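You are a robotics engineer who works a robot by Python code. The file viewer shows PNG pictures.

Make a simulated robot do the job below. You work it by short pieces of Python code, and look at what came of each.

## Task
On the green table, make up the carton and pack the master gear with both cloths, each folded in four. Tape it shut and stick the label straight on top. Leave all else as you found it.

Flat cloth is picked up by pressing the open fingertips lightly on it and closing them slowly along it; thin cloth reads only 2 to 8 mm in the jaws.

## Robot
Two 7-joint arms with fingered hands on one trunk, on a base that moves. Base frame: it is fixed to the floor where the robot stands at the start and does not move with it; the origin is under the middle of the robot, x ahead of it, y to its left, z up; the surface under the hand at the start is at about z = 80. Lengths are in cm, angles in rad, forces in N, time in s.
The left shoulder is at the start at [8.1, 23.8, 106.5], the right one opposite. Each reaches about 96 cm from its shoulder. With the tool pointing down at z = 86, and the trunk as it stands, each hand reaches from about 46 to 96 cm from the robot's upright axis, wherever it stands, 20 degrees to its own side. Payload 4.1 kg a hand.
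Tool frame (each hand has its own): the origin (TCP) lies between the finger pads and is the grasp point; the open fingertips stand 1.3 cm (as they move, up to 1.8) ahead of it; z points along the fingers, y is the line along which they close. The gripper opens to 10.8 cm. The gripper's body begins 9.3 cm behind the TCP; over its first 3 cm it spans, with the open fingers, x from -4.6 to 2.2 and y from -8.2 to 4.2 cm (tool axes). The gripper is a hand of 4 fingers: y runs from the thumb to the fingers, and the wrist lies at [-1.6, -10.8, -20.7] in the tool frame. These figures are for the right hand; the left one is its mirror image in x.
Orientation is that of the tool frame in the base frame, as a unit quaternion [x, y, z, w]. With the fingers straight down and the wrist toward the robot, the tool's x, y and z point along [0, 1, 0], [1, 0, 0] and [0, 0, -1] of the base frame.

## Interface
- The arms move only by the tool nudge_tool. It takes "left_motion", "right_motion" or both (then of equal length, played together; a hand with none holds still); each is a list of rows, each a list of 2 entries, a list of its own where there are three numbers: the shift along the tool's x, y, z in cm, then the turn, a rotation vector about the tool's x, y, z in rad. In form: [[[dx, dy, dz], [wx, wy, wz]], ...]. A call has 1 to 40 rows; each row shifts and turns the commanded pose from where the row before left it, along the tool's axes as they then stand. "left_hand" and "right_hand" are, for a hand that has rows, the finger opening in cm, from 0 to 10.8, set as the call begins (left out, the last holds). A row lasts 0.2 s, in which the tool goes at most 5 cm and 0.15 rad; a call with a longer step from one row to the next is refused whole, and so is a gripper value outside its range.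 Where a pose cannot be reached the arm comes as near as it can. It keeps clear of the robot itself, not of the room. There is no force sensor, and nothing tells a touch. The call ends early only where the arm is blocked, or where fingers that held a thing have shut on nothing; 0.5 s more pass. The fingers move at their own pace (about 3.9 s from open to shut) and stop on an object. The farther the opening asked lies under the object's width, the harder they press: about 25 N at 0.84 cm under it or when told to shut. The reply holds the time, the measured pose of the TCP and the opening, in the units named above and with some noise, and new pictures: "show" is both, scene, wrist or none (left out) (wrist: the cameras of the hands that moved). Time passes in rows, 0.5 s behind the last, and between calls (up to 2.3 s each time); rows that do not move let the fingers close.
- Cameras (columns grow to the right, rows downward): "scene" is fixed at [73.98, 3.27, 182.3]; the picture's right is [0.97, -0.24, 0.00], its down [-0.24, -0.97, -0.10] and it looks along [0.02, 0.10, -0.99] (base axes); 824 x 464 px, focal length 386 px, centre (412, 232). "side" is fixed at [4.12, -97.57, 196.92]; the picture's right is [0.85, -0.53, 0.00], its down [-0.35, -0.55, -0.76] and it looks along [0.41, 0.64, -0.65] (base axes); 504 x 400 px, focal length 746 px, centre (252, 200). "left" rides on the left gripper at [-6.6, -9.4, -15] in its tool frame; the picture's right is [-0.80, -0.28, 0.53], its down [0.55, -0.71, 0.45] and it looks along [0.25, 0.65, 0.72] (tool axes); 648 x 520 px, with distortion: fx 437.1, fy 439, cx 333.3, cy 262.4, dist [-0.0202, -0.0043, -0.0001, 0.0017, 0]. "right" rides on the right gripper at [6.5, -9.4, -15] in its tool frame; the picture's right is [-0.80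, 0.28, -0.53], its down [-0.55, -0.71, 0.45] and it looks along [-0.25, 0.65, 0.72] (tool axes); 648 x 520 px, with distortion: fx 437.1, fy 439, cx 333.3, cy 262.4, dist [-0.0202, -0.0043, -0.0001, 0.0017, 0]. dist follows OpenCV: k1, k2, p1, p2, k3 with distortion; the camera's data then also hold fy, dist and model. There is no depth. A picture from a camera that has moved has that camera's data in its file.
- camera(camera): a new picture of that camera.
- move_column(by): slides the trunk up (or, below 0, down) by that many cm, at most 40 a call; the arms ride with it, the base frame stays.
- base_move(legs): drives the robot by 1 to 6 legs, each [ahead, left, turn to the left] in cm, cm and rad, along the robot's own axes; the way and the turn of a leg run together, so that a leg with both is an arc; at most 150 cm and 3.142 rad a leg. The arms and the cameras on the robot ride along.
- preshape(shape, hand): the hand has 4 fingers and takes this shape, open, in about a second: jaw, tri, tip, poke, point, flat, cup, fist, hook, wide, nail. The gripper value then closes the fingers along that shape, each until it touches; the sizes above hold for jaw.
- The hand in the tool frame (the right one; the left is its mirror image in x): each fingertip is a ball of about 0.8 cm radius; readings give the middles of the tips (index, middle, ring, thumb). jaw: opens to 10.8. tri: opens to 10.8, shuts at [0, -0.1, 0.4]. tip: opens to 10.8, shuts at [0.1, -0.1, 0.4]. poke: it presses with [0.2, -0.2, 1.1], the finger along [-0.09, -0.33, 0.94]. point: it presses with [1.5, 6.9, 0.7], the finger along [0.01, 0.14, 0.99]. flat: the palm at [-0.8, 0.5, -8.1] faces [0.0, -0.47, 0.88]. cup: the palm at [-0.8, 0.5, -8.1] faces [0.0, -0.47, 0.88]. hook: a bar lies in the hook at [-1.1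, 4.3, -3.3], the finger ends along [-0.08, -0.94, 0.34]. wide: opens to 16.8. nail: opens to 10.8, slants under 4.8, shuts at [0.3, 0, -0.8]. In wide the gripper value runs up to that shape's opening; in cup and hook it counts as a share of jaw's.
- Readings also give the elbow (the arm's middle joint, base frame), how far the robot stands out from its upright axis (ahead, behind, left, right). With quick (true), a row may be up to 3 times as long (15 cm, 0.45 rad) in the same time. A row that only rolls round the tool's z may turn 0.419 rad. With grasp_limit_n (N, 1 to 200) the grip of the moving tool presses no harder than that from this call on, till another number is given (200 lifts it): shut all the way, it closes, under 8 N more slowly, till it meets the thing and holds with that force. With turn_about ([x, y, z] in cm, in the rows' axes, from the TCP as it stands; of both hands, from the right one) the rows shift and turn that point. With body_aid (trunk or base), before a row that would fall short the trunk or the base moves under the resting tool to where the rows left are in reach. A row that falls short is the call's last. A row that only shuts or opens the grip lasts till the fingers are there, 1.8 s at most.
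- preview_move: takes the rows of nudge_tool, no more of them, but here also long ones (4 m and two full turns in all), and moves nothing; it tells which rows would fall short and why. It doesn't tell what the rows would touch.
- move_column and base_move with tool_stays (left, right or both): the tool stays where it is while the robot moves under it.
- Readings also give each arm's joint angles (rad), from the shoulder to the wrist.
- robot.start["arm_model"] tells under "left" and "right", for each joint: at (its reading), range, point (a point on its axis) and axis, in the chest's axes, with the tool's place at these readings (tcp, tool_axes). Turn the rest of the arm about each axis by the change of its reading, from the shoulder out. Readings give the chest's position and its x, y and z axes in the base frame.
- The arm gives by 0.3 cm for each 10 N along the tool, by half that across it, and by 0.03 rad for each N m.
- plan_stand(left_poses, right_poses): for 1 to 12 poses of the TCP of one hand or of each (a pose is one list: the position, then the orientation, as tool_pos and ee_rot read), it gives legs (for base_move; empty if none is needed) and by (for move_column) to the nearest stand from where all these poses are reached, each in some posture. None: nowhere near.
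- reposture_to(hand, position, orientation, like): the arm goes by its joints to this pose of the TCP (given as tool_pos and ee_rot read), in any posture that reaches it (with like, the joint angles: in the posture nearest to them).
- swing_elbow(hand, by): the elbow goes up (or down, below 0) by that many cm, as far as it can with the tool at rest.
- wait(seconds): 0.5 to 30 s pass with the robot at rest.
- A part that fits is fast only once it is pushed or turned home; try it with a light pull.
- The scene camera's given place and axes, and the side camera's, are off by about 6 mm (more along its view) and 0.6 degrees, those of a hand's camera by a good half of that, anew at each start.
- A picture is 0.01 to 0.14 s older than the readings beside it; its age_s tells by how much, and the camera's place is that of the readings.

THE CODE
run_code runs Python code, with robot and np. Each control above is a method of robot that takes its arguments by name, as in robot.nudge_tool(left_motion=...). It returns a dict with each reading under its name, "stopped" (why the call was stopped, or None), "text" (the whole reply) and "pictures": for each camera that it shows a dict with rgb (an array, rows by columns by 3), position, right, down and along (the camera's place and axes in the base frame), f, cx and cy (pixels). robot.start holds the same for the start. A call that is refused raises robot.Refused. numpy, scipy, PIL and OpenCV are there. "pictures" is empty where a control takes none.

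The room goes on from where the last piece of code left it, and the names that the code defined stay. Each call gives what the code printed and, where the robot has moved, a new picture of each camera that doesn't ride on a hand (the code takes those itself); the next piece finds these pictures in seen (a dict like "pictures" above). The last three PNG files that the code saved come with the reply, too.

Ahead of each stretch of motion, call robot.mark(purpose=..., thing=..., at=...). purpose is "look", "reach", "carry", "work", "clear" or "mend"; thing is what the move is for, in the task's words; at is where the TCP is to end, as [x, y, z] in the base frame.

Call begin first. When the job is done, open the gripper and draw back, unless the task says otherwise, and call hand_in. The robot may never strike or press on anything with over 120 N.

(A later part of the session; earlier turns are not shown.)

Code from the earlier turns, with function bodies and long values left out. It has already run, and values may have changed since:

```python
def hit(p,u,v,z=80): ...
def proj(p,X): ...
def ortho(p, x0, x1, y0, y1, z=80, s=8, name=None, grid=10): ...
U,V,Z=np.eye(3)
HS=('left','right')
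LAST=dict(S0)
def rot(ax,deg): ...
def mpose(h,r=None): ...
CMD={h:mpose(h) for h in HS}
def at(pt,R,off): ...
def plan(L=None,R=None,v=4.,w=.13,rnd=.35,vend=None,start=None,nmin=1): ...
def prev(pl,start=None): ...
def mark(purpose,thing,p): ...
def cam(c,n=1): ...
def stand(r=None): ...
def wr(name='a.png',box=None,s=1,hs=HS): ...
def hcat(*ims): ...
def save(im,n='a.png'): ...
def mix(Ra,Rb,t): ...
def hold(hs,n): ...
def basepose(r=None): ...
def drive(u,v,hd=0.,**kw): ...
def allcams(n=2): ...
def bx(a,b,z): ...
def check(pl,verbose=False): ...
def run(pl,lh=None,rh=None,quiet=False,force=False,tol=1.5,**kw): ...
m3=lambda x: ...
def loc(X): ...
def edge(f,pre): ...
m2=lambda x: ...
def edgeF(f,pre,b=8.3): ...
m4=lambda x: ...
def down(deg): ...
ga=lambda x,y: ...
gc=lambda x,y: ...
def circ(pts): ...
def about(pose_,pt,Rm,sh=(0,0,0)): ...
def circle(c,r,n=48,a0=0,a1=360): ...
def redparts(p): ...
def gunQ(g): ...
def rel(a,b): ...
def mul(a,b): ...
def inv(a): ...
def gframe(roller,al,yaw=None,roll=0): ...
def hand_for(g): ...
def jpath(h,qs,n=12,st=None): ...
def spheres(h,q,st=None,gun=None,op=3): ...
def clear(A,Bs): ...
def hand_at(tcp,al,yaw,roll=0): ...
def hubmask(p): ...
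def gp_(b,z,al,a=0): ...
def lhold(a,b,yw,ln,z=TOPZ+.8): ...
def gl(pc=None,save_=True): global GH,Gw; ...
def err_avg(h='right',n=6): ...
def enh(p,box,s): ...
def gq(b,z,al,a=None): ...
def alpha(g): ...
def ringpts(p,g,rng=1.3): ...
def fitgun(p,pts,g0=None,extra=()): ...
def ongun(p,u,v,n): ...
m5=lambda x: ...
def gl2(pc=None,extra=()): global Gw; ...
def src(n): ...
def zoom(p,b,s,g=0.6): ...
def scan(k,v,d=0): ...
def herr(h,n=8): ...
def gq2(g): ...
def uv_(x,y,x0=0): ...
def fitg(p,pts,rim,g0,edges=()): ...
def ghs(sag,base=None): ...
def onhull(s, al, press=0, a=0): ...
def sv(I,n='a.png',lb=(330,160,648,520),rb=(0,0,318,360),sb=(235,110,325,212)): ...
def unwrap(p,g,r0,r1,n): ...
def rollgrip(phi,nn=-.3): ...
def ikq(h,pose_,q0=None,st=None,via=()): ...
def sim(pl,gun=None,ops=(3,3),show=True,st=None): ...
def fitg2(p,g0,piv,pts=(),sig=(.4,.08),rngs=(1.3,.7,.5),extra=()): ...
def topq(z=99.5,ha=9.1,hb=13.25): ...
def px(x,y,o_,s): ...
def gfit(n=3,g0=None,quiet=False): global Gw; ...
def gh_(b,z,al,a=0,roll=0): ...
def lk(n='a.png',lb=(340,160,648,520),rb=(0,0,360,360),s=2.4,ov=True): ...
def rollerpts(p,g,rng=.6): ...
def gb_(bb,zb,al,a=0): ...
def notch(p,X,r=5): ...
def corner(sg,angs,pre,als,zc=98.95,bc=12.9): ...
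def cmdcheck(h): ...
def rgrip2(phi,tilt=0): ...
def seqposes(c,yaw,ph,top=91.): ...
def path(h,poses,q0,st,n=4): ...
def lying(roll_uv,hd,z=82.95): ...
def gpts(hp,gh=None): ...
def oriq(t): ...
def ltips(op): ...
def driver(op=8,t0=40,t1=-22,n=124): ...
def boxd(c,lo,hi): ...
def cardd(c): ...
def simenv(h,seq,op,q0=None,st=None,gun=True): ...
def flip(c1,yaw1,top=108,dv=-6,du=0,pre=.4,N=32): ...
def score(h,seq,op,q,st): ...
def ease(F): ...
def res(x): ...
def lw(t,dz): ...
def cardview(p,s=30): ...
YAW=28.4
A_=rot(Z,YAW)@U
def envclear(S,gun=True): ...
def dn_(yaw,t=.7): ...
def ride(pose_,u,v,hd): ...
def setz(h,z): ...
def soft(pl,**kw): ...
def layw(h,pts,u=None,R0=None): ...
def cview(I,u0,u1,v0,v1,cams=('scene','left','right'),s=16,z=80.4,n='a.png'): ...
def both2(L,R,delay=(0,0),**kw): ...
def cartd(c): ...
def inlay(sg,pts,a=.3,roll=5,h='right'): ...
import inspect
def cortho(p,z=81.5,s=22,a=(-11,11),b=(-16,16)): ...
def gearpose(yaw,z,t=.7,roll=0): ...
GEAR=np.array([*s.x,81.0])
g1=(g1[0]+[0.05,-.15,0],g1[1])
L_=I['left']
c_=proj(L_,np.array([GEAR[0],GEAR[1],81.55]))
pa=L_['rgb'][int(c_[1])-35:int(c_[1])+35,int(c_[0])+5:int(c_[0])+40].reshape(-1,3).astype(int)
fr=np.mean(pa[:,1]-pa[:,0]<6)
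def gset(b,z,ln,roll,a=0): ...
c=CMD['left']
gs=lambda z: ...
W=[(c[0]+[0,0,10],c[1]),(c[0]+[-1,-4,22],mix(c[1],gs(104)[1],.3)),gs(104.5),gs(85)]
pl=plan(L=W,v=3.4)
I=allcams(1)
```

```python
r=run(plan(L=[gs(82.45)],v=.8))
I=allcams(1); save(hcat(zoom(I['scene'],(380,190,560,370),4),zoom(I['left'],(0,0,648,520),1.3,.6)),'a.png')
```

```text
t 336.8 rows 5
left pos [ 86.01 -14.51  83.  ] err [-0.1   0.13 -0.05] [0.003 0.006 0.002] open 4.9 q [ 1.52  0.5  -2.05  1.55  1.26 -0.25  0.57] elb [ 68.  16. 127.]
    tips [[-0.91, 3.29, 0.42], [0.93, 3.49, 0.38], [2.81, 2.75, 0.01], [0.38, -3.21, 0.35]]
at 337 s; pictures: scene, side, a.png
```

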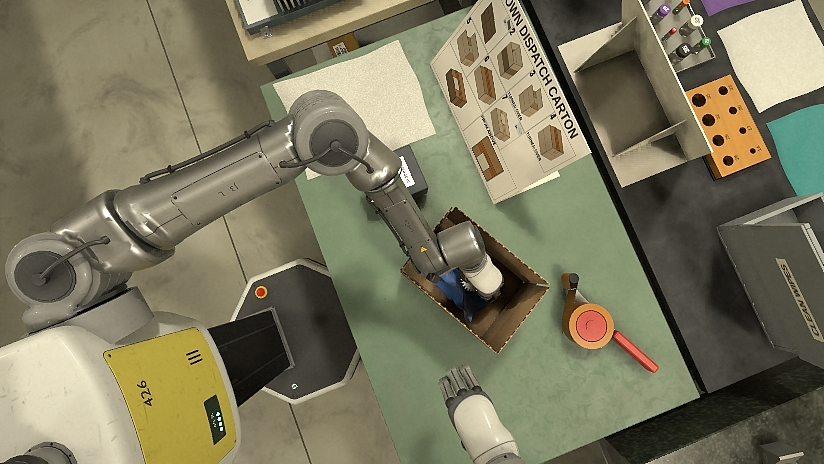

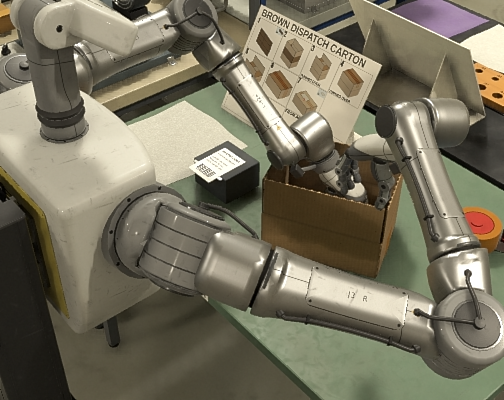

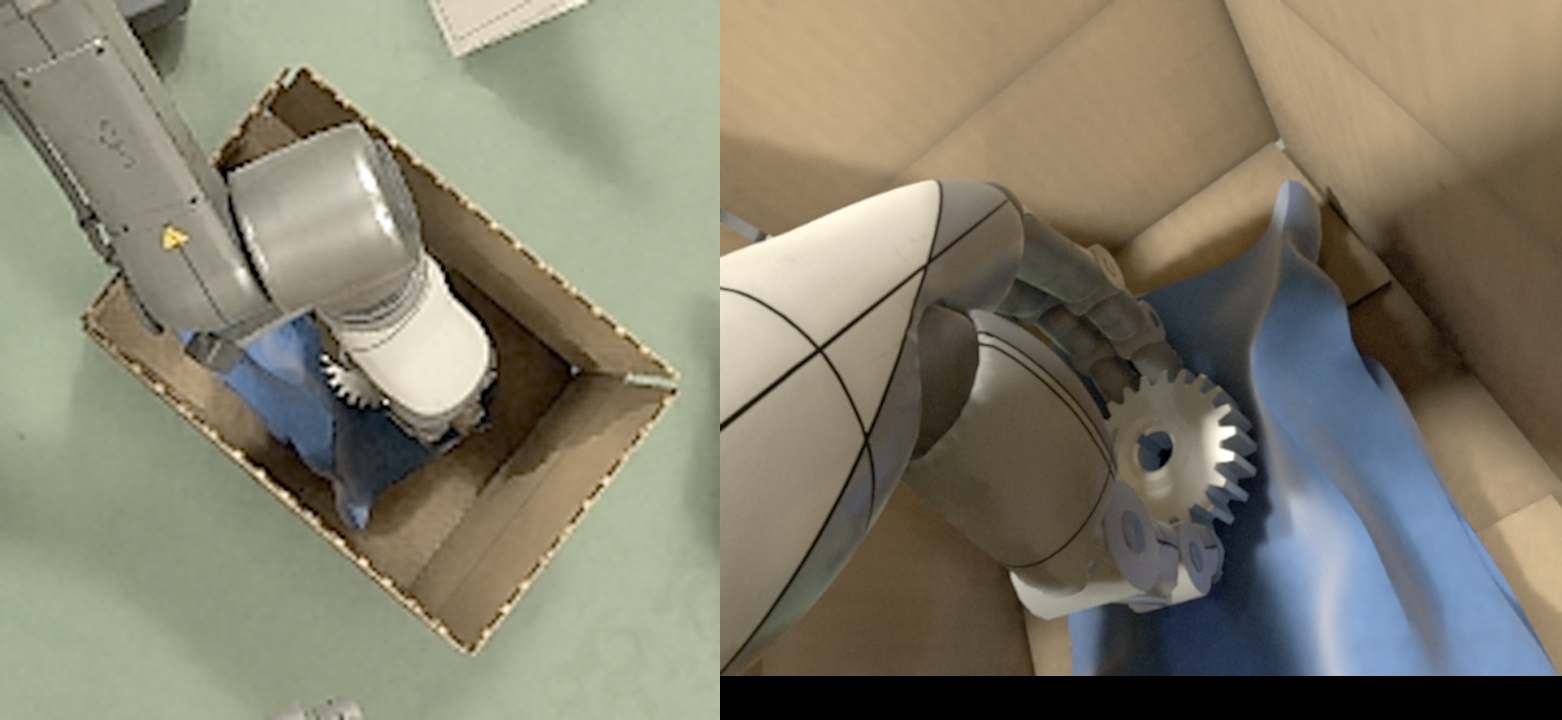

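```python
WLh=(np.array([92,-5,106.]),dn_(-90))
mark('clear','master gear',WLh[0])
r=run(plan(L=[gs(82.3)],nmin=4),lh=6.6,grasp_limit_n=200)
pl=plan(L=[gs(90),gs(104),WLh],v=3.4); simenv('left',pl['left'],6.6)
r=run(pl)
I=allcams(1); save(hcat(cortho(I['scene']),zoom(I['left'],(0,0,648,520),1.3,.6)),'a.png')
```

```text
t 338.8 rows 4
left pos [ 85.98 -14.49  82.84] err [-0.12  0.14 -0.06] [0.002 0.004 0.002] open 6.62 q [ 1.51  0.5  -2.05  1.54  1.26 -0.25  0.57] elb [ 68.  17. 126.]
    tips [[-0.91, 3.99, 0.39], [1.0, 4.05, 0.33], [2.75, 4.14, 0.04], [0.51, -4.05, 0.29]]
left err 0.0 margin (0.58, 3, 0) {'disp': (17.5, 'wrist', 0), 'card': (17.8, 'thumb', 11), 'table': (2.8, 'fing', 0), 'gun': (10.3, 'fing', 0), 'carton': (1.3, 'cam', 0)} q [ 1.39  0.77 -1.16  1.4   1.98 -1.12 -0.77]
t 342.2 rows 12
left pos [ 92.    -4.93 105.8 ] err [-0.    0.07 -0.2 ] [-0.001  0.005  0.   ] open 6.66 q [ 1.54  0.8  -1.42  1.39  2.2  -0.98 -0.86] elb [ 66.  26. 133.]
    tips [[-0.91, 3.99, 0.39], [0.89, 4.08, 0.39], [2.75, 4.14, 0.04], [0.51, -4.05, 0.29]]
at 342 s; pictures: scene, side, a.png
```

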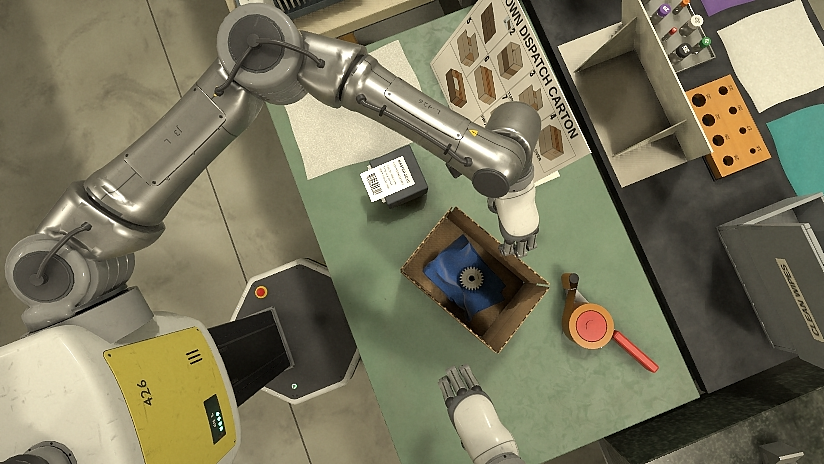

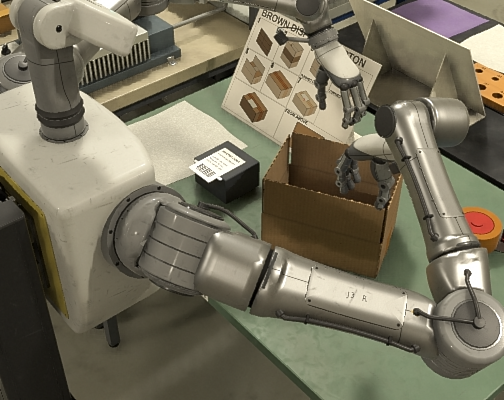

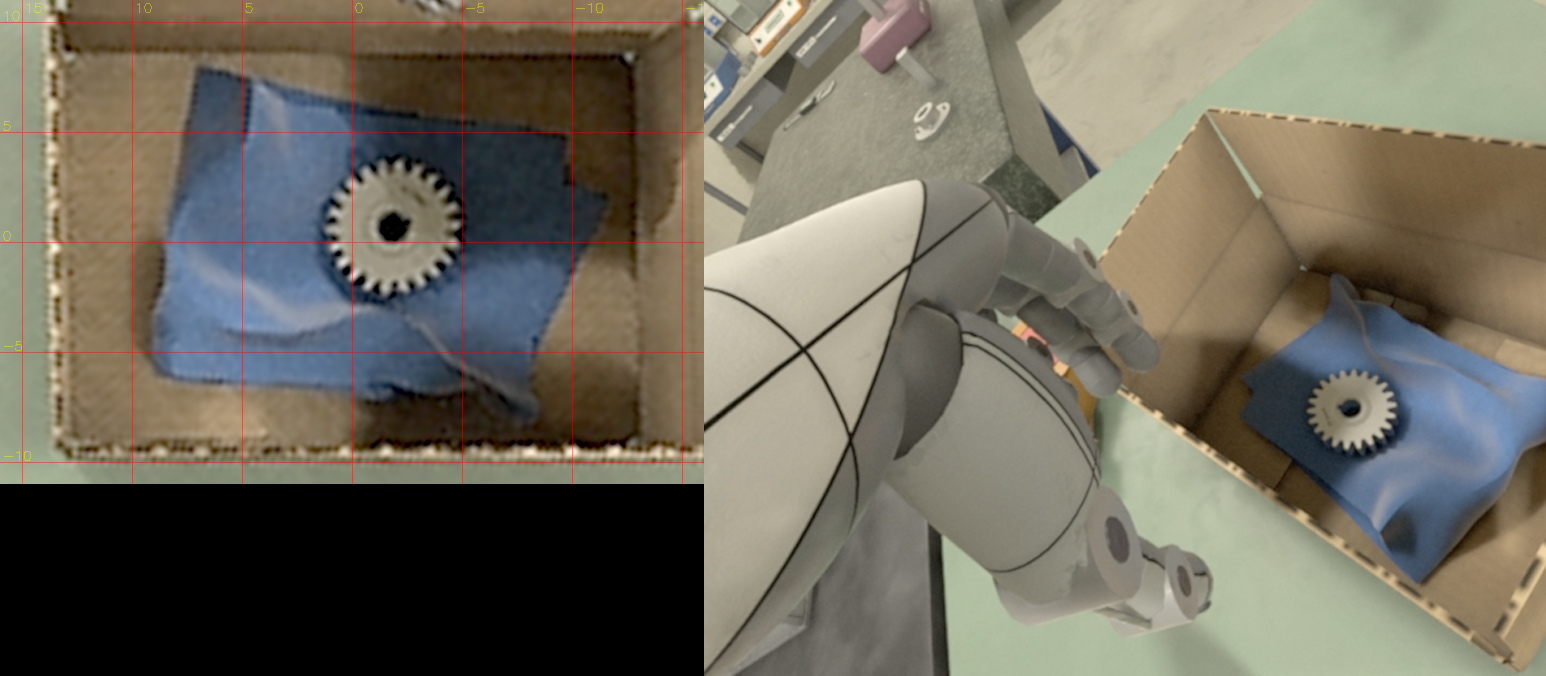

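```python
I=allcams(2)
save(hcat(ortho(I['scene'],40,110,5,85,80.3,s=9,grid=10),ortho(I['side'],40,110,5,85,80.3,s=9,grid=10)),'a.png')
print({k:LAST[k] for k in LAST if 'stand' in k or 'chest' in k or 'base' in k})
```

```text
{'stands out': [77.0, 29.0, 46.0, 61.0], 'chest position': [23.63, -9.9, 126.4], 'chest axes': [[0.9907, 0.1359, -0.0047], [-0.1359, 0.9907, 0.0006], [0.0047, 0.0, 1.0]]}
at 342 s; pictures: a.png
```

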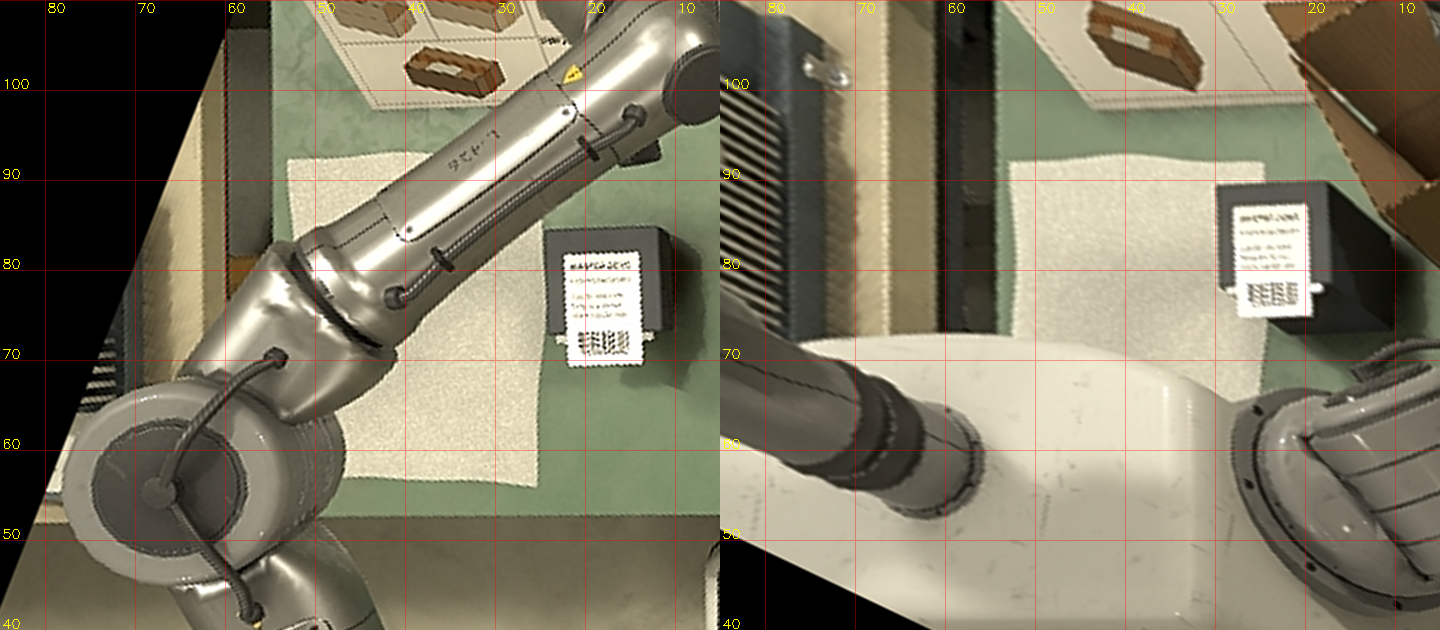

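```python
UR,UL=60.6,89.0; VR,VL=39.2,38.7
def wfold(h):
    u,v0,R0=(UR,VR,dn_(90)) if h=='right' else (UL,VL,dn_(-90))
    pre=[(np.array([u,v0,92.]),R0),(np.array([u,v0,81.05]),R0)]
    pts=[(0,88,0),(2,93.5,0),(7,94.6,0),(8,92.3,0),(4,88.5,7),(-1,85,15),(-5,83,20)]
    return pre,[(np.array([u,v0+dv,z]),rot(U,ln)@R0) for dv,z,ln in pts]
zc=stand()[0][2]; print(stand()[0],basepose())
off=stand()[0]-[*basepose()[:2],0]
for bu,bv,hd in[(13,33,0),(15,25,0),(15,18,0),(15,10,15),(17,0,25),(15,18,10)]:
    st=(np.array([bu,bv,0])+rot(Z,hd)@off,rot(Z,hd)); print('--',bu,bv,hd)
    s0={h:ride(CMD[h],bu,bv,hd) for h in HS}
    W={h:sum(wfold(h),[]) for h in HS}
    pl=plan(L=W['left'],R=W['right'],start=s0)
    for h in HS: simenv(h,pl[h],4.5,st=st)
    print(sim(pl,None,(4.5,4.5),False,st))
```

```text
[ 22.12436729 -12.91895012 126.4       ] (np.float64(21.535540504850342), np.float64(-12.871169145184524), np.float64(0.006227641474428142))
-- 13 33 0
left err 4.954 margin (0.02, 4, 11) {'disp': (10.5, 'fing', 9), 'card': (6.2, 'fing', 10), 'table': (1.1, 'thumb', 10), 'gun': (55.4, 'fing', 11), 'carton': (29.7, 'fing', 11)} q [ 2.95 -0.38  0.16  0.05  2.84 -1.99 -2.98]
right err 0.0 margin (0.28, 4, 3) {'disp': (6.0, 'wrist', 20), 'card': (33.5, 'wrist', 20), 'table': (0.5, 'thumb', 20), 'gun': (49.6, 'wrist', 20), 'carton': (13.5, 'upper', 13)} q [ 0.64  0.73 -1.12  1.99  1.35 -0.62 -0.56]
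(11.2, 'fore', 'wrist')
-- 15 25 0
left err 0.0 margin (0.69, 6, 16) {'disp': (5.1, 'fing', 22), 'card': (5.9, 'fing', 22), 'table': (0.6, 'fing', 22), 'gun': (49.6, 'hand', 22), 'carton': (23.6, 'hand', 22)} q [ 1.17  0.33 -1.14  0.84  1.49 -1.21 -0.94]
right err 0.0 margin (0.27, 4, 3) {'disp': (6.0, 'wrist', 22), 'card': (33.5, 'wrist', 22), 'table': (0.5, 'thumb', 22), 'gun': (47.0, 'upper', 8), 'carton': (10.2, 'upper', 15)} q [ 0.71  0.58 -1.25  1.96  1.07 -0.57 -0.27]
(13.1, 'fore', 'hand')
-- 15 18 0
left err 0.0 margin (0.61, 6, 17) {'disp': (5.1, 'fing', 23), 'card': (5.9, 'fing', 13), 'table': (0.6, 'thumb', 13), 'gun': (49.1, 'fing', 0), 'carton': (19.3, 'fing', 0)} q [ 1.12  0.45 -1.11  0.92  1.49 -1.23 -1.  ]
right err 0.0 margin (0.28, 4, 3) {'disp': (6.0, 'wrist', 23), 'card': (33.5, 'wrist', 23), 'table': (0.5, 'thumb', 23), 'gun': (45.4, 'upper', 9), 'carton': (9.7, 'thumb', 0)} q [ 0.78  0.43 -1.32  1.84  0.95 -0.54 -0.12]
(10.8, 'fore', 'hand')
-- 15 10 15
left err 0.181 margin (0.42, 6, 16) {'disp': (4.1, 'fing', 22), 'card': (9.4, 'fing', 21), 'table': (0.6, 'fing', 22), 'gun': (50.4, 'hand', 22), 'carton': (23.1, 'hand', 22)} q [ 1.26  0.16 -1.15  0.57  1.56 -1.26 -1.28]
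right err 0.0 margin (0.31, 4, 2) {'disp': (6.0, 'wrist', 22), 'card': (33.5, 'wrist', 22), 'table': (0.5, 'thumb', 22), 'gun': (39.7, 'upper', 7), 'carton': (5.1, 'upper', 10)} q [ 0.66  0.49 -1.24  1.86  0.64 -0.56  0.16]
(3.6, 'fore', 'wrist')
-- 17 0 25
left err 0.322 margin (0.38, 6, 16) {'disp': (3.1, 'fing', 22), 'card': (12.4, 'fing', 22), 'table': (0.7, 'fing', 22), 'gun': (50.4, 'hand', 22), 'carton': (22.3, 'hand', 22)} q [ 1.27  0.12 -1.17  0.59  1.56 -1.3  -1.4 ]
right err 0.0 margin (0.33, 4, 1) {'disp': (6.0, 'wrist', 22), 'card': (33.5, 'wrist', 22), 'table': (0.5, 'thumb', 22), 'gun': (35.0, 'upper', 6), 'carton': (2.2, 'upper', 19)} q [ 0.65  0.42 -1.21  1.77  0.42 -0.59  0.4 ]
(0.1, 'fore', 'wrist')
-- 15 18 10
left err 0.088 margin (0.19, 4, 14) {'disp': (4.6, 'fing', 21), 'card': (7.1, 'fing', 20), 'table': (0.6, 'fing', 21), 'gun': (50.0, 'hand', 21), 'carton': (23.4, 'hand', 21)} q [ 1.31  0.03 -1.13  0.32  1.59 -1.24 -1.32]
right err 0.0 margin (0.28, 4, 2) {'disp': (6.0, 'wrist', 21), 'card': (33.5, 'wrist', 21), 'table': (0.5, 'thumb', 21), 'gun': (42.3, 'upper', 7), 'carton': (6.4, 'upper', 13)} q [ 0.64  0.59 -1.23  1.96  0.79 -0.56 -0.01]
(4.4, 'upper', 'wrist')
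at 342 s; pictures: none, as the robot has not moved
```

```python
mark('reach','white cloth',np.array([UL,VL,81.05]))
drive(16,22,0)
pl=plan(L=[(np.array([UL,VL,88.]),dn_(-90))],R=[(np.array([UR,VR-12,104.]),dn_(92)),(np.array([UR,VR,88.]),dn_(90))],v=3.6) if False else both2([(np.array([UL,VL,88.]),dn_(-90))],[(np.array([UR+1,VR-9,101.]),dn_(92)),(np.array([UR,VR,88.]),dn_(90))],v=3.6)
for h in HS: simenv(h,pl[h],5)
print(sim(pl,None,(5,5),False)); print(prev(pl)[:300])
I=allcams(2); cview(I,50,100,20,60,cams=('scene','side'),s=14,z=80.3)
```

```text
base [15.988 21.536  0.002] None t 345.0
left pos [ 86.47  29.75 105.82] err [ 0.01  0.11 -0.19] [-0.001  0.003  0.   ] open 6.66 q [ 1.54  0.8  -1.42  1.39  2.2  -0.98 -0.86] elb [ 60.  60. 133.]
    tips [[-0.91, 3.99, 0.39], [0.89, 4.08, 0.39], [2.75, 4.14, 0.04], [0.51, -4.05, 0.29]]
right pos [ 67.38   3.81 109.96] err [-0.02  0.13 -0.06] [ 0.    -0.003 -0.003] open 5.22 q [ 0.85  1.08 -0.48  2.17  1.86 -1.41 -0.47] elb [ 48. -31. 119.]
    tips [[0.93, 3.49, 0.53], [-0.98, 3.44, 0.35], [-2.73, 3.48, 0.04], [-0.34, -3.48, 0.23]]
left err 0.0 margin (0.72, 5, 0) {'disp': (10.4, 'fing', 4), 'card': (8.7, 'fing', 7), 'table': (6.6, 'thumb', 7), 'gun': (52.1, 'fing', 0), 'carton': (22.7, 'fing', 0)} q [ 1.07  0.63 -0.96  1.06  1.8  -1.2  -1.15]
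right err 0.0 margin (0.25, 4, 3) {'disp': (12.2, 'thumb', 11), 'card': (34.9, 'fing', 13), 'table': (6.6, 'thumb', 13), 'gun': (45.3, 'upper', 9), 'carton': (9.2, 'upper', 12)} q [ 0.95  0.31 -1.29  1.91  0.91 -1.03  0.13]
(15.3, 'fore', 'hand')
every row is in reach
left fingertips at the last pose, as now bent (base frame): [[82.7, 45.9, 87.4], [84.5, 46.1, 87.4], [86.4, 46.3, 87.8], [82.9, 54.1, 87.4]]
right fingertips at the last pose, as now bent (base frame): [[53.7, 50.3, 87.5], [55.5, 50.5, 87.6], [57.4, 50.8, 88.0], [55.8, 43.5, 87
at 345 s; pictures: scene, side, a.png
```

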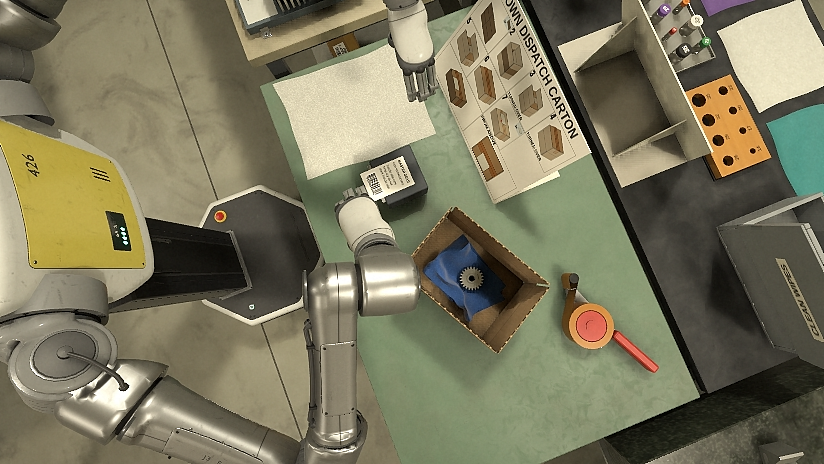

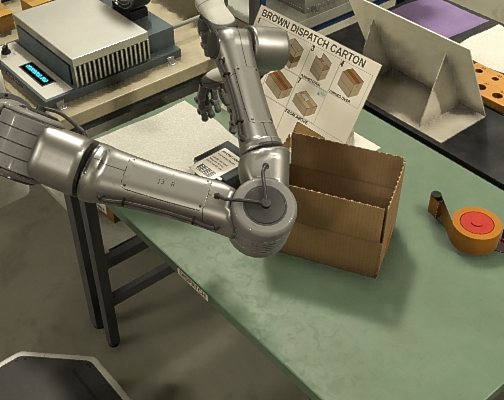

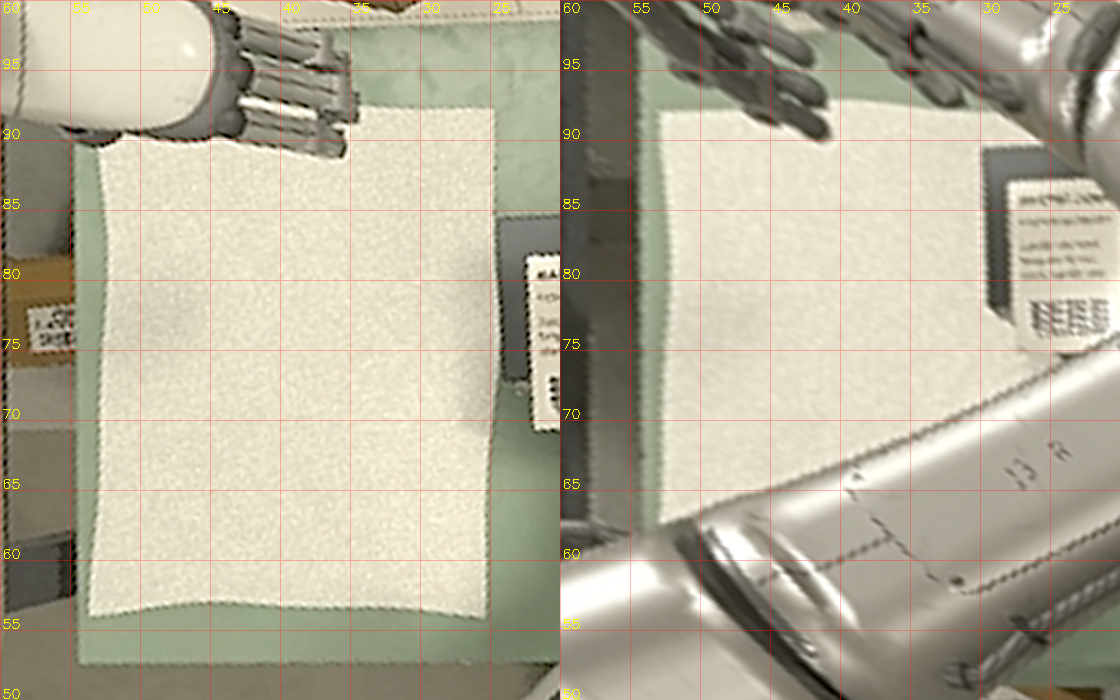

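```python
UR,UL=60.8,89.0; VR,VL=39.15,38.7
pl=both2([(np.array([UL,VL,90.]),dn_(-90)),(np.array([UL,VL,82.6]),dn_(-90))],[(np.array([UR+1,VR-9,101.]),dn_(92)),(np.array([UR,VR,90.]),dn_(90)),(np.array([UR,VR,82.6]),dn_(90))],v=3.6,delay=(4,0))
r=run(pl,lh=5.0,rh=5.0)
e0={h:mpose(h)[0]-CMD[h][0] for h in HS}
r=run(plan(L=[(np.array([UL,VL,81.15]),dn_(-90))],R=[(np.array([UR,VR,81.15]),dn_(90))],v=.6))
for h in HS: print(h,(mpose(h)[0]-CMD[h][0]-e0[h]).round(2))
I=wr()
```

```text
t 349.3 rows 16
left pos [88.89 38.7  82.35] err [-0.11 -0.   -0.25] [-0.003  0.005 -0.002] open 4.98 q [ 1.18  0.6  -1.34  0.9   2.15 -1.02 -1.34] elb [ 60.  58. 117.]
    tips [[-0.9, 3.34, 0.4], [1.08, 3.33, 0.34], [2.66, 3.29, 0.04], [0.32, -3.26, 0.32]]
right pos [60.89 39.25 82.56] err [ 0.09  0.1  -0.04] [ 0.002 -0.001 -0.002] open 4.94 q [ 0.79  0.25 -1.23  1.81  0.84 -1.06 -0.02] elb [ 52.  -5. 101.]
    tips [[0.93, 3.28, 0.44], [-0.85, 3.31, 0.39], [-2.8, 3.37, 0.01], [-0.32, -3.35, 0.31]]
t 350.4 rows 5
left pos [88.9  38.65 81.3 ] err [-0.1  -0.05  0.15] [-0.002  0.003 -0.002] open 5.0 q [ 1.17  0.58 -1.33  0.85  2.14 -1.02 -1.37] elb [ 60.  57. 116.]
    tips [[-0.9, 3.34, 0.4], [1.08, 3.33, 0.34], [2.81, 3.29, -0.07], [0.32, -3.26, 0.32]]
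right pos [60.87 39.29 81.36] err [0.07 0.14 0.21] [-0.    -0.003 -0.002] open 4.98 q [ 0.78  0.24 -1.24  1.78  0.83 -1.03 -0.04] elb [ 52.  -5. 100.]
    tips [[0.93, 3.28, 0.44], [-0.85, 3.31, 0.39], [-2.8, 3.37, 0.01], [-0.32, -3.35, 0.31]]
left [ 0.01 -0.04  0.4 ]
right [-0.02  0.04  0.25]
at 350 s; pictures: scene, side, a.png
```

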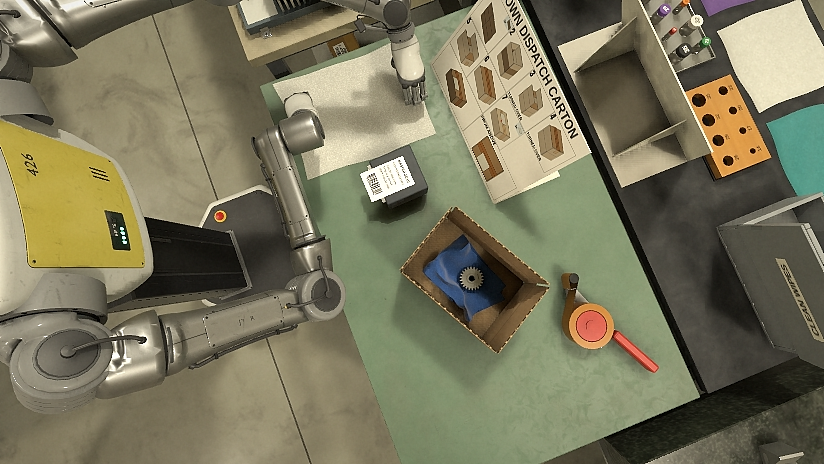

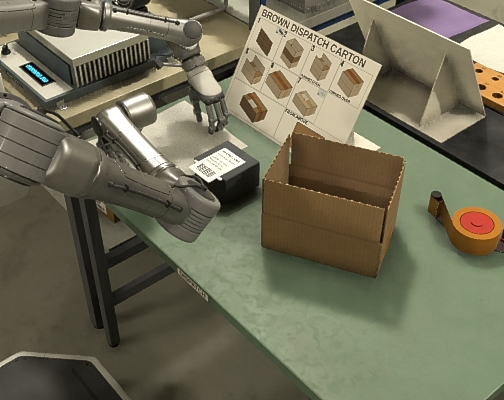

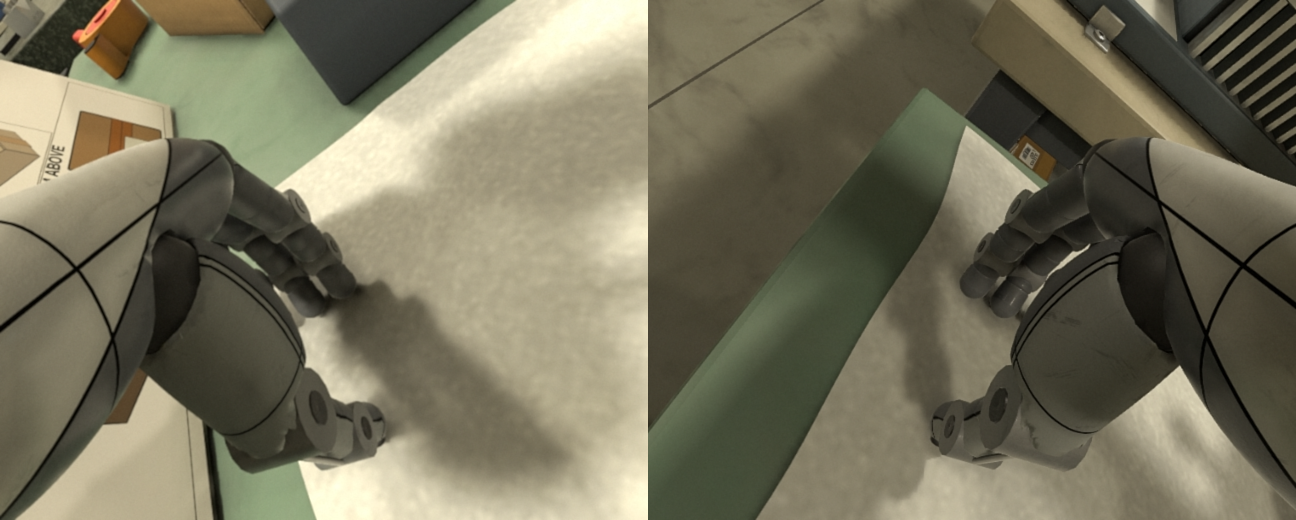

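```python
pl=hold(HS,12); pl['left']=[(CMD['left'][0]+[0,0,.1],CMD['left'][1])]*12
mark('work','white cloth',np.array([UL,VL-5,83]))
r=soft(pl,lh=0,rh=0,grasp_limit_n=12)
I=wr()
```

```text
t 353.3 rows 12
left pos [88.91 38.79 81.41] err [-0.09  0.09  0.16] [ 0.002  0.001 -0.002] open 0.0 q [ 1.17  0.58 -1.33  0.86  2.14 -1.02 -1.37] elb [ 60.  57. 117.]
    tips [[-0.97, 0.12, 0.4], [0.99, 0.4, 0.43], [2.6, 0.05, -0.05], [0.0, -1.19, 0.5]]
right pos [60.95 39.37 81.49] err [0.15 0.22 0.34] [ 0.005 -0.007  0.   ] open 0.0 q [ 0.78  0.24 -1.24  1.78  0.83 -1.03 -0.04] elb [ 52.  -5. 100.]
    tips [[0.91, -0.36, 0.19], [-0.87, 0.4, 0.49], [-2.84, 0.06, 0.01], [0.1, -1.03, 0.42]]
at 353 s; pictures: scene, side, a.png
```

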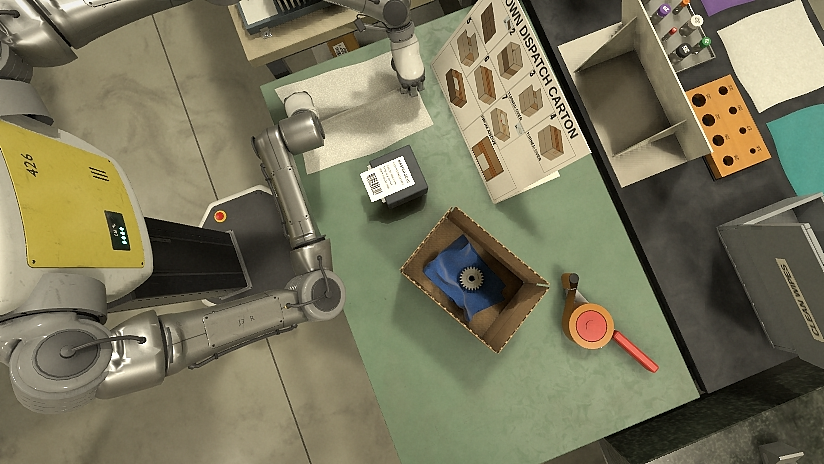

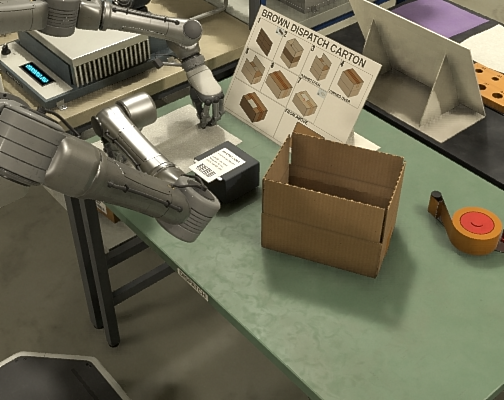

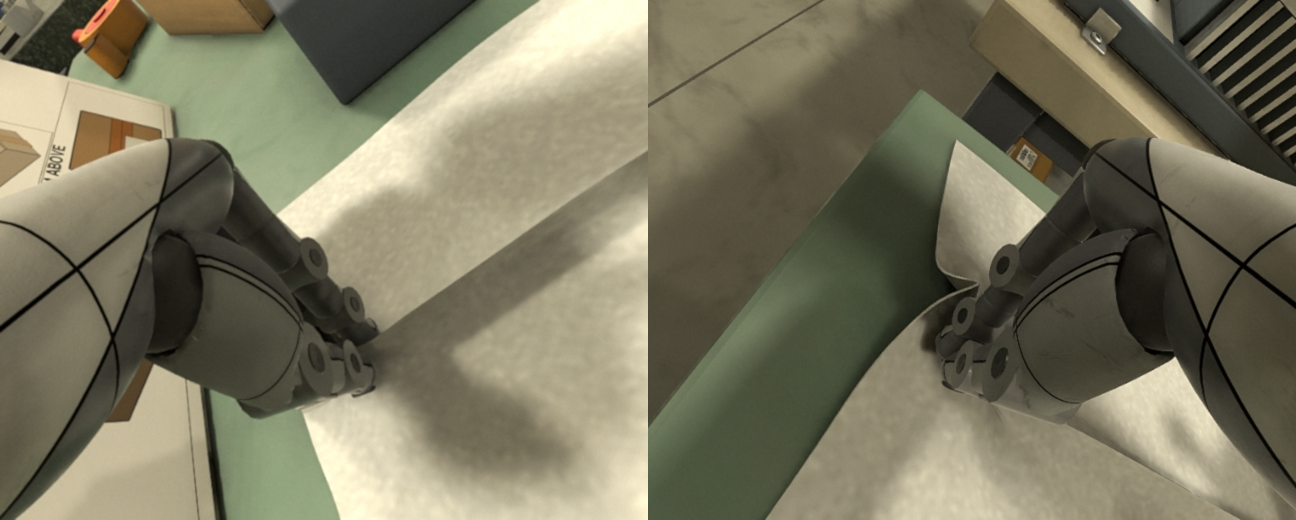

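```python
def wl(h,pts,du=0):
    u,v0,R0=(UR-du,VR,dn_(90)) if h=='right' else (UL+du,VL,dn_(-90))
    return [(np.array([u,v0+dv,z]),rot(U,ln)@R0) for dv,z,ln in pts]
pts=[(0,88,0),(1,94,0),(7,95.5,0)]
r=run(plan(L=wl('left',pts,.1),R=wl('right',pts,.1),v=2.2))
I=allcams(1); save(hcat(I['left']['rgb'],I['right']['rgb']),'a.png'); save(hcat(zoom(I['scene'],(260,20,460,200),4,1),zoom(I['side'],(80,40,280,220),4,1)),'b.png')
```

```text
t 356.3 rows 11
left pos [89.02 45.78 95.32] err [-0.08  0.08 -0.18] [-0.005  0.005 -0.002] open 0.0 q [ 1.31  0.86 -1.33  1.11  2.22 -1.14 -1.26] elb [ 58.  65. 125.]
    tips [[-1.03, 0.29, 0.39], [0.99, 0.4, 0.43], [2.6, 0.05, -0.05], [-0.12, -1.03, 0.39]]
right pos [60.79 46.29 95.49] err [ 0.09  0.14 -0.01] [-0.    -0.001 -0.002] open 0.0 q [ 1.01  0.11 -1.12  1.83  0.94 -1.24  0.14] elb [ 57.   2. 107.]
    tips [[0.81, 0.03, 0.43], [-0.95, 0.17, 0.35], [-2.74, 0.33, 0.02], [0.12, -1.0, 0.28]]
at 357 s; pictures: scene, side, a.png, b.png
```

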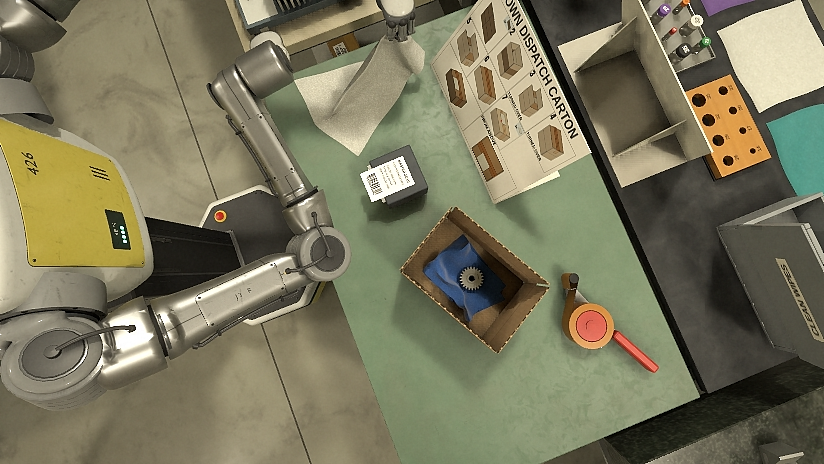

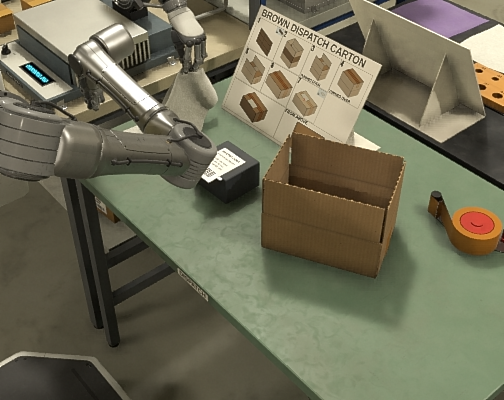

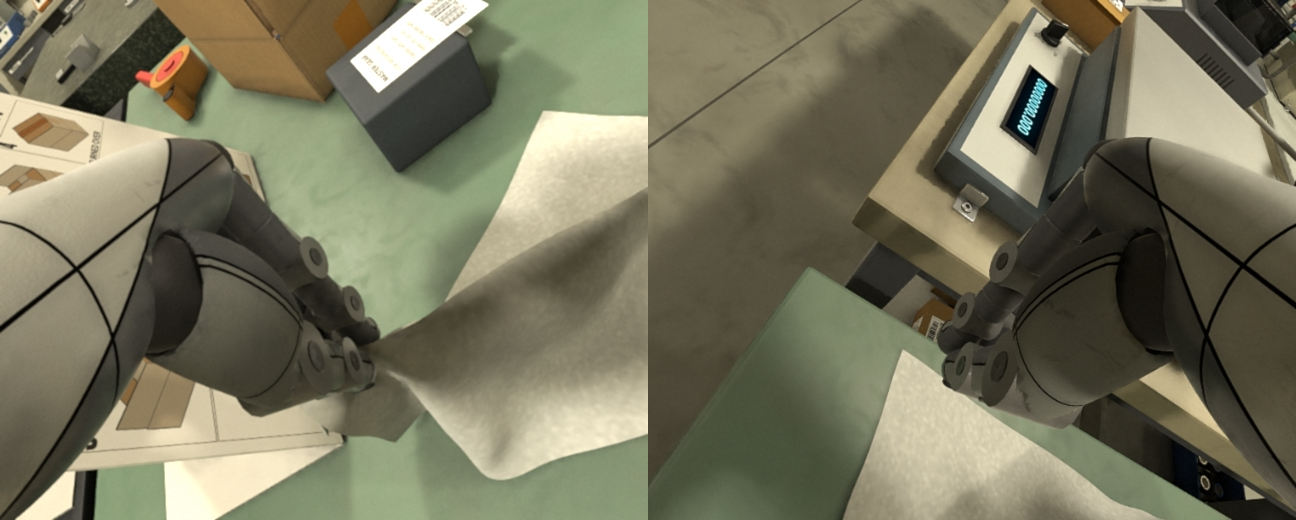

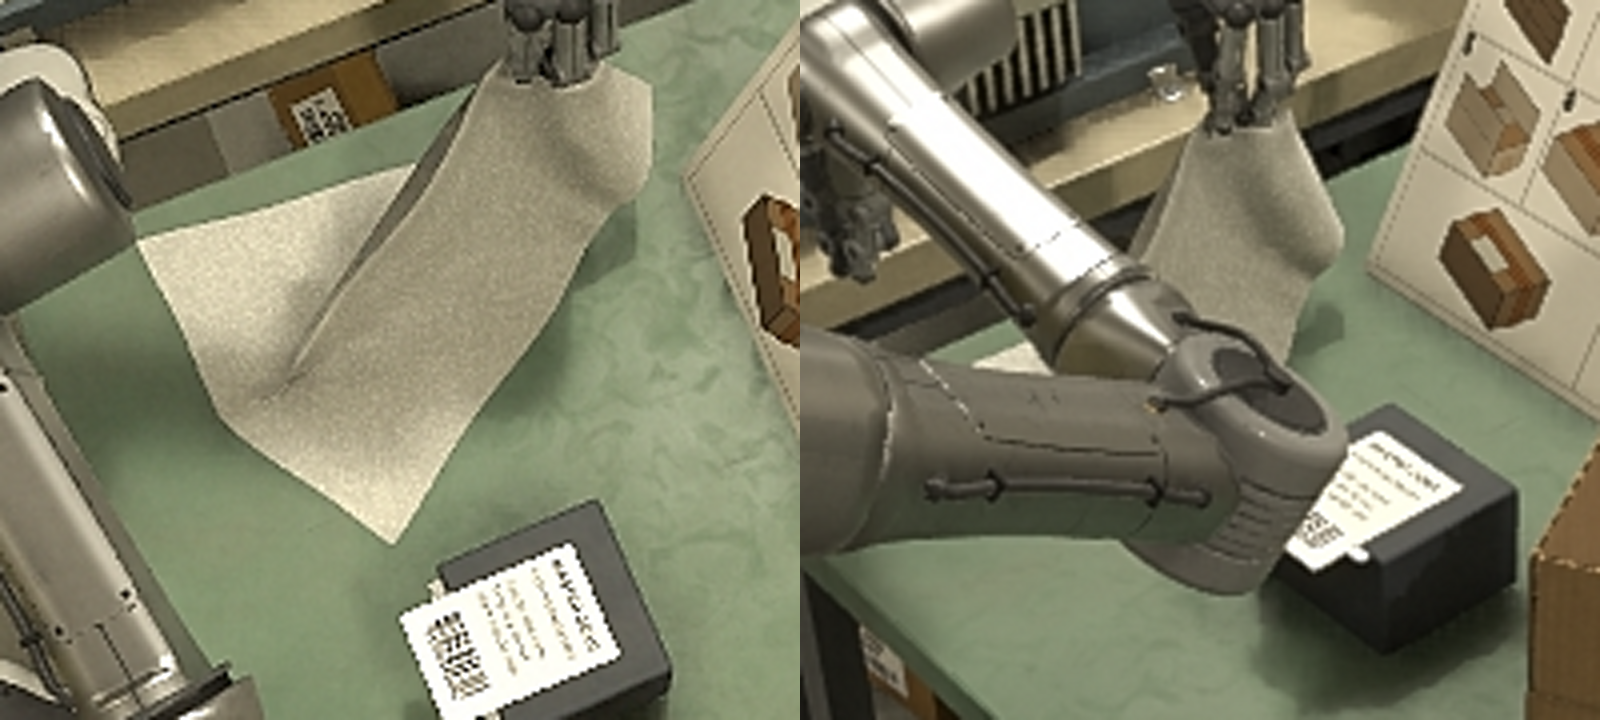

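```python
I=allcams(2); S_=I['scene']
for x,y in[(136,241),(222,418),(392,545),(290,380),(255,405)]: print(hit(S_,260+(x+.5)/4-.5,20+(y+.5)/4-.5,80.3).round(1))
cview(I,52,92,22,58,cams=('scene','left','right'),s=16,z=80.3)
```

```text
[61.8 52.5 80.3]
[63.  38.8 80.3]
[70.6 26.5 80.3]
[68.2 39.6 80.3]
[65.4 38.8 80.3]
at 357 s; pictures: a.png
```

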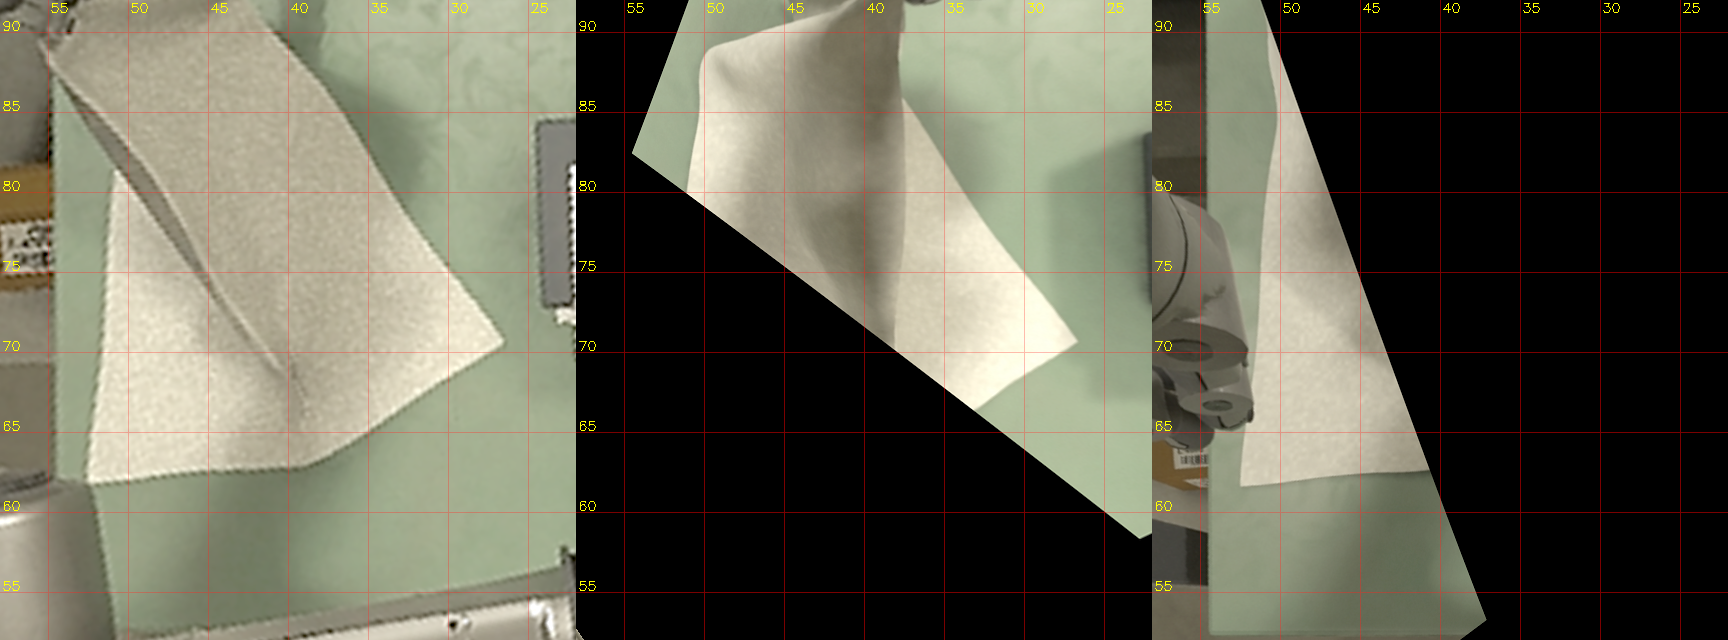

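```python
pp=np.array([67.3,39.7,81.12]); Rp=dn_(107)
mark('mend','white cloth',pp)
pl=plan(R=[(np.array([63.5,42,91.]),dn_(99)),(pp+[-.5,0,4],Rp),(pp+[0,0,1.3],Rp)],v=1.7)
simenv('right',pl['right'],6.5); print(sim(pl,None,(0,6.5),False),len(pl['right']))
r=run(pl,rh=6.5,grasp_limit_n=200)
e0=mpose('right')[0]-CMD['right'][0]
r=run(plan(R=[(pp,Rp)],v=.6)); print((mpose('right')[0]-CMD['right'][0]-e0).round(2))
I=wr()
```

```text
right err 0.0 margin (0.54, 2, 0) {'disp': (8.7, 'thumb', 9), 'card': (27.3, 'wrist', 11), 'table': (1.0, 'thumb', 11), 'gun': (46.7, 'upper', 6), 'carton': (9.3, 'upper', 5)} q [ 1.02  0.22 -1.25  1.49  1.36 -0.97 -0.57]
(12.2, 'fing', 'wrist') 12
t 360.2 rows 12
right pos [67.43 39.78 82.34] err [ 0.13  0.08 -0.08] [-0.002 -0.005 -0.007] open 6.6 q [ 0.95  0.19 -1.16  1.5   1.27 -1.06 -0.58] elb [ 56.  -1. 105.]
    tips [[0.74, 4.0, 0.47], [-1.0, 4.05, 0.45], [-2.89, 3.99, -0.04], [-0.37, -4.0, 0.27]]
t 361.5 rows 4
right pos [67.43 39.84 81.31] err [0.13 0.14 0.19] [-0.001 -0.007 -0.007] open 6.61 q [ 0.94  0.18 -1.16  1.48  1.26 -1.05 -0.6 ] elb [ 56.  -1. 105.]
    tips [[0.74, 4.0, 0.47], [-1.0, 4.05, 0.45], [-2.89, 3.99, -0.04], [-0.4, -4.09, 0.29]]
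[-0.    0.05  0.27]
at 362 s; pictures: scene, side, a.png
```

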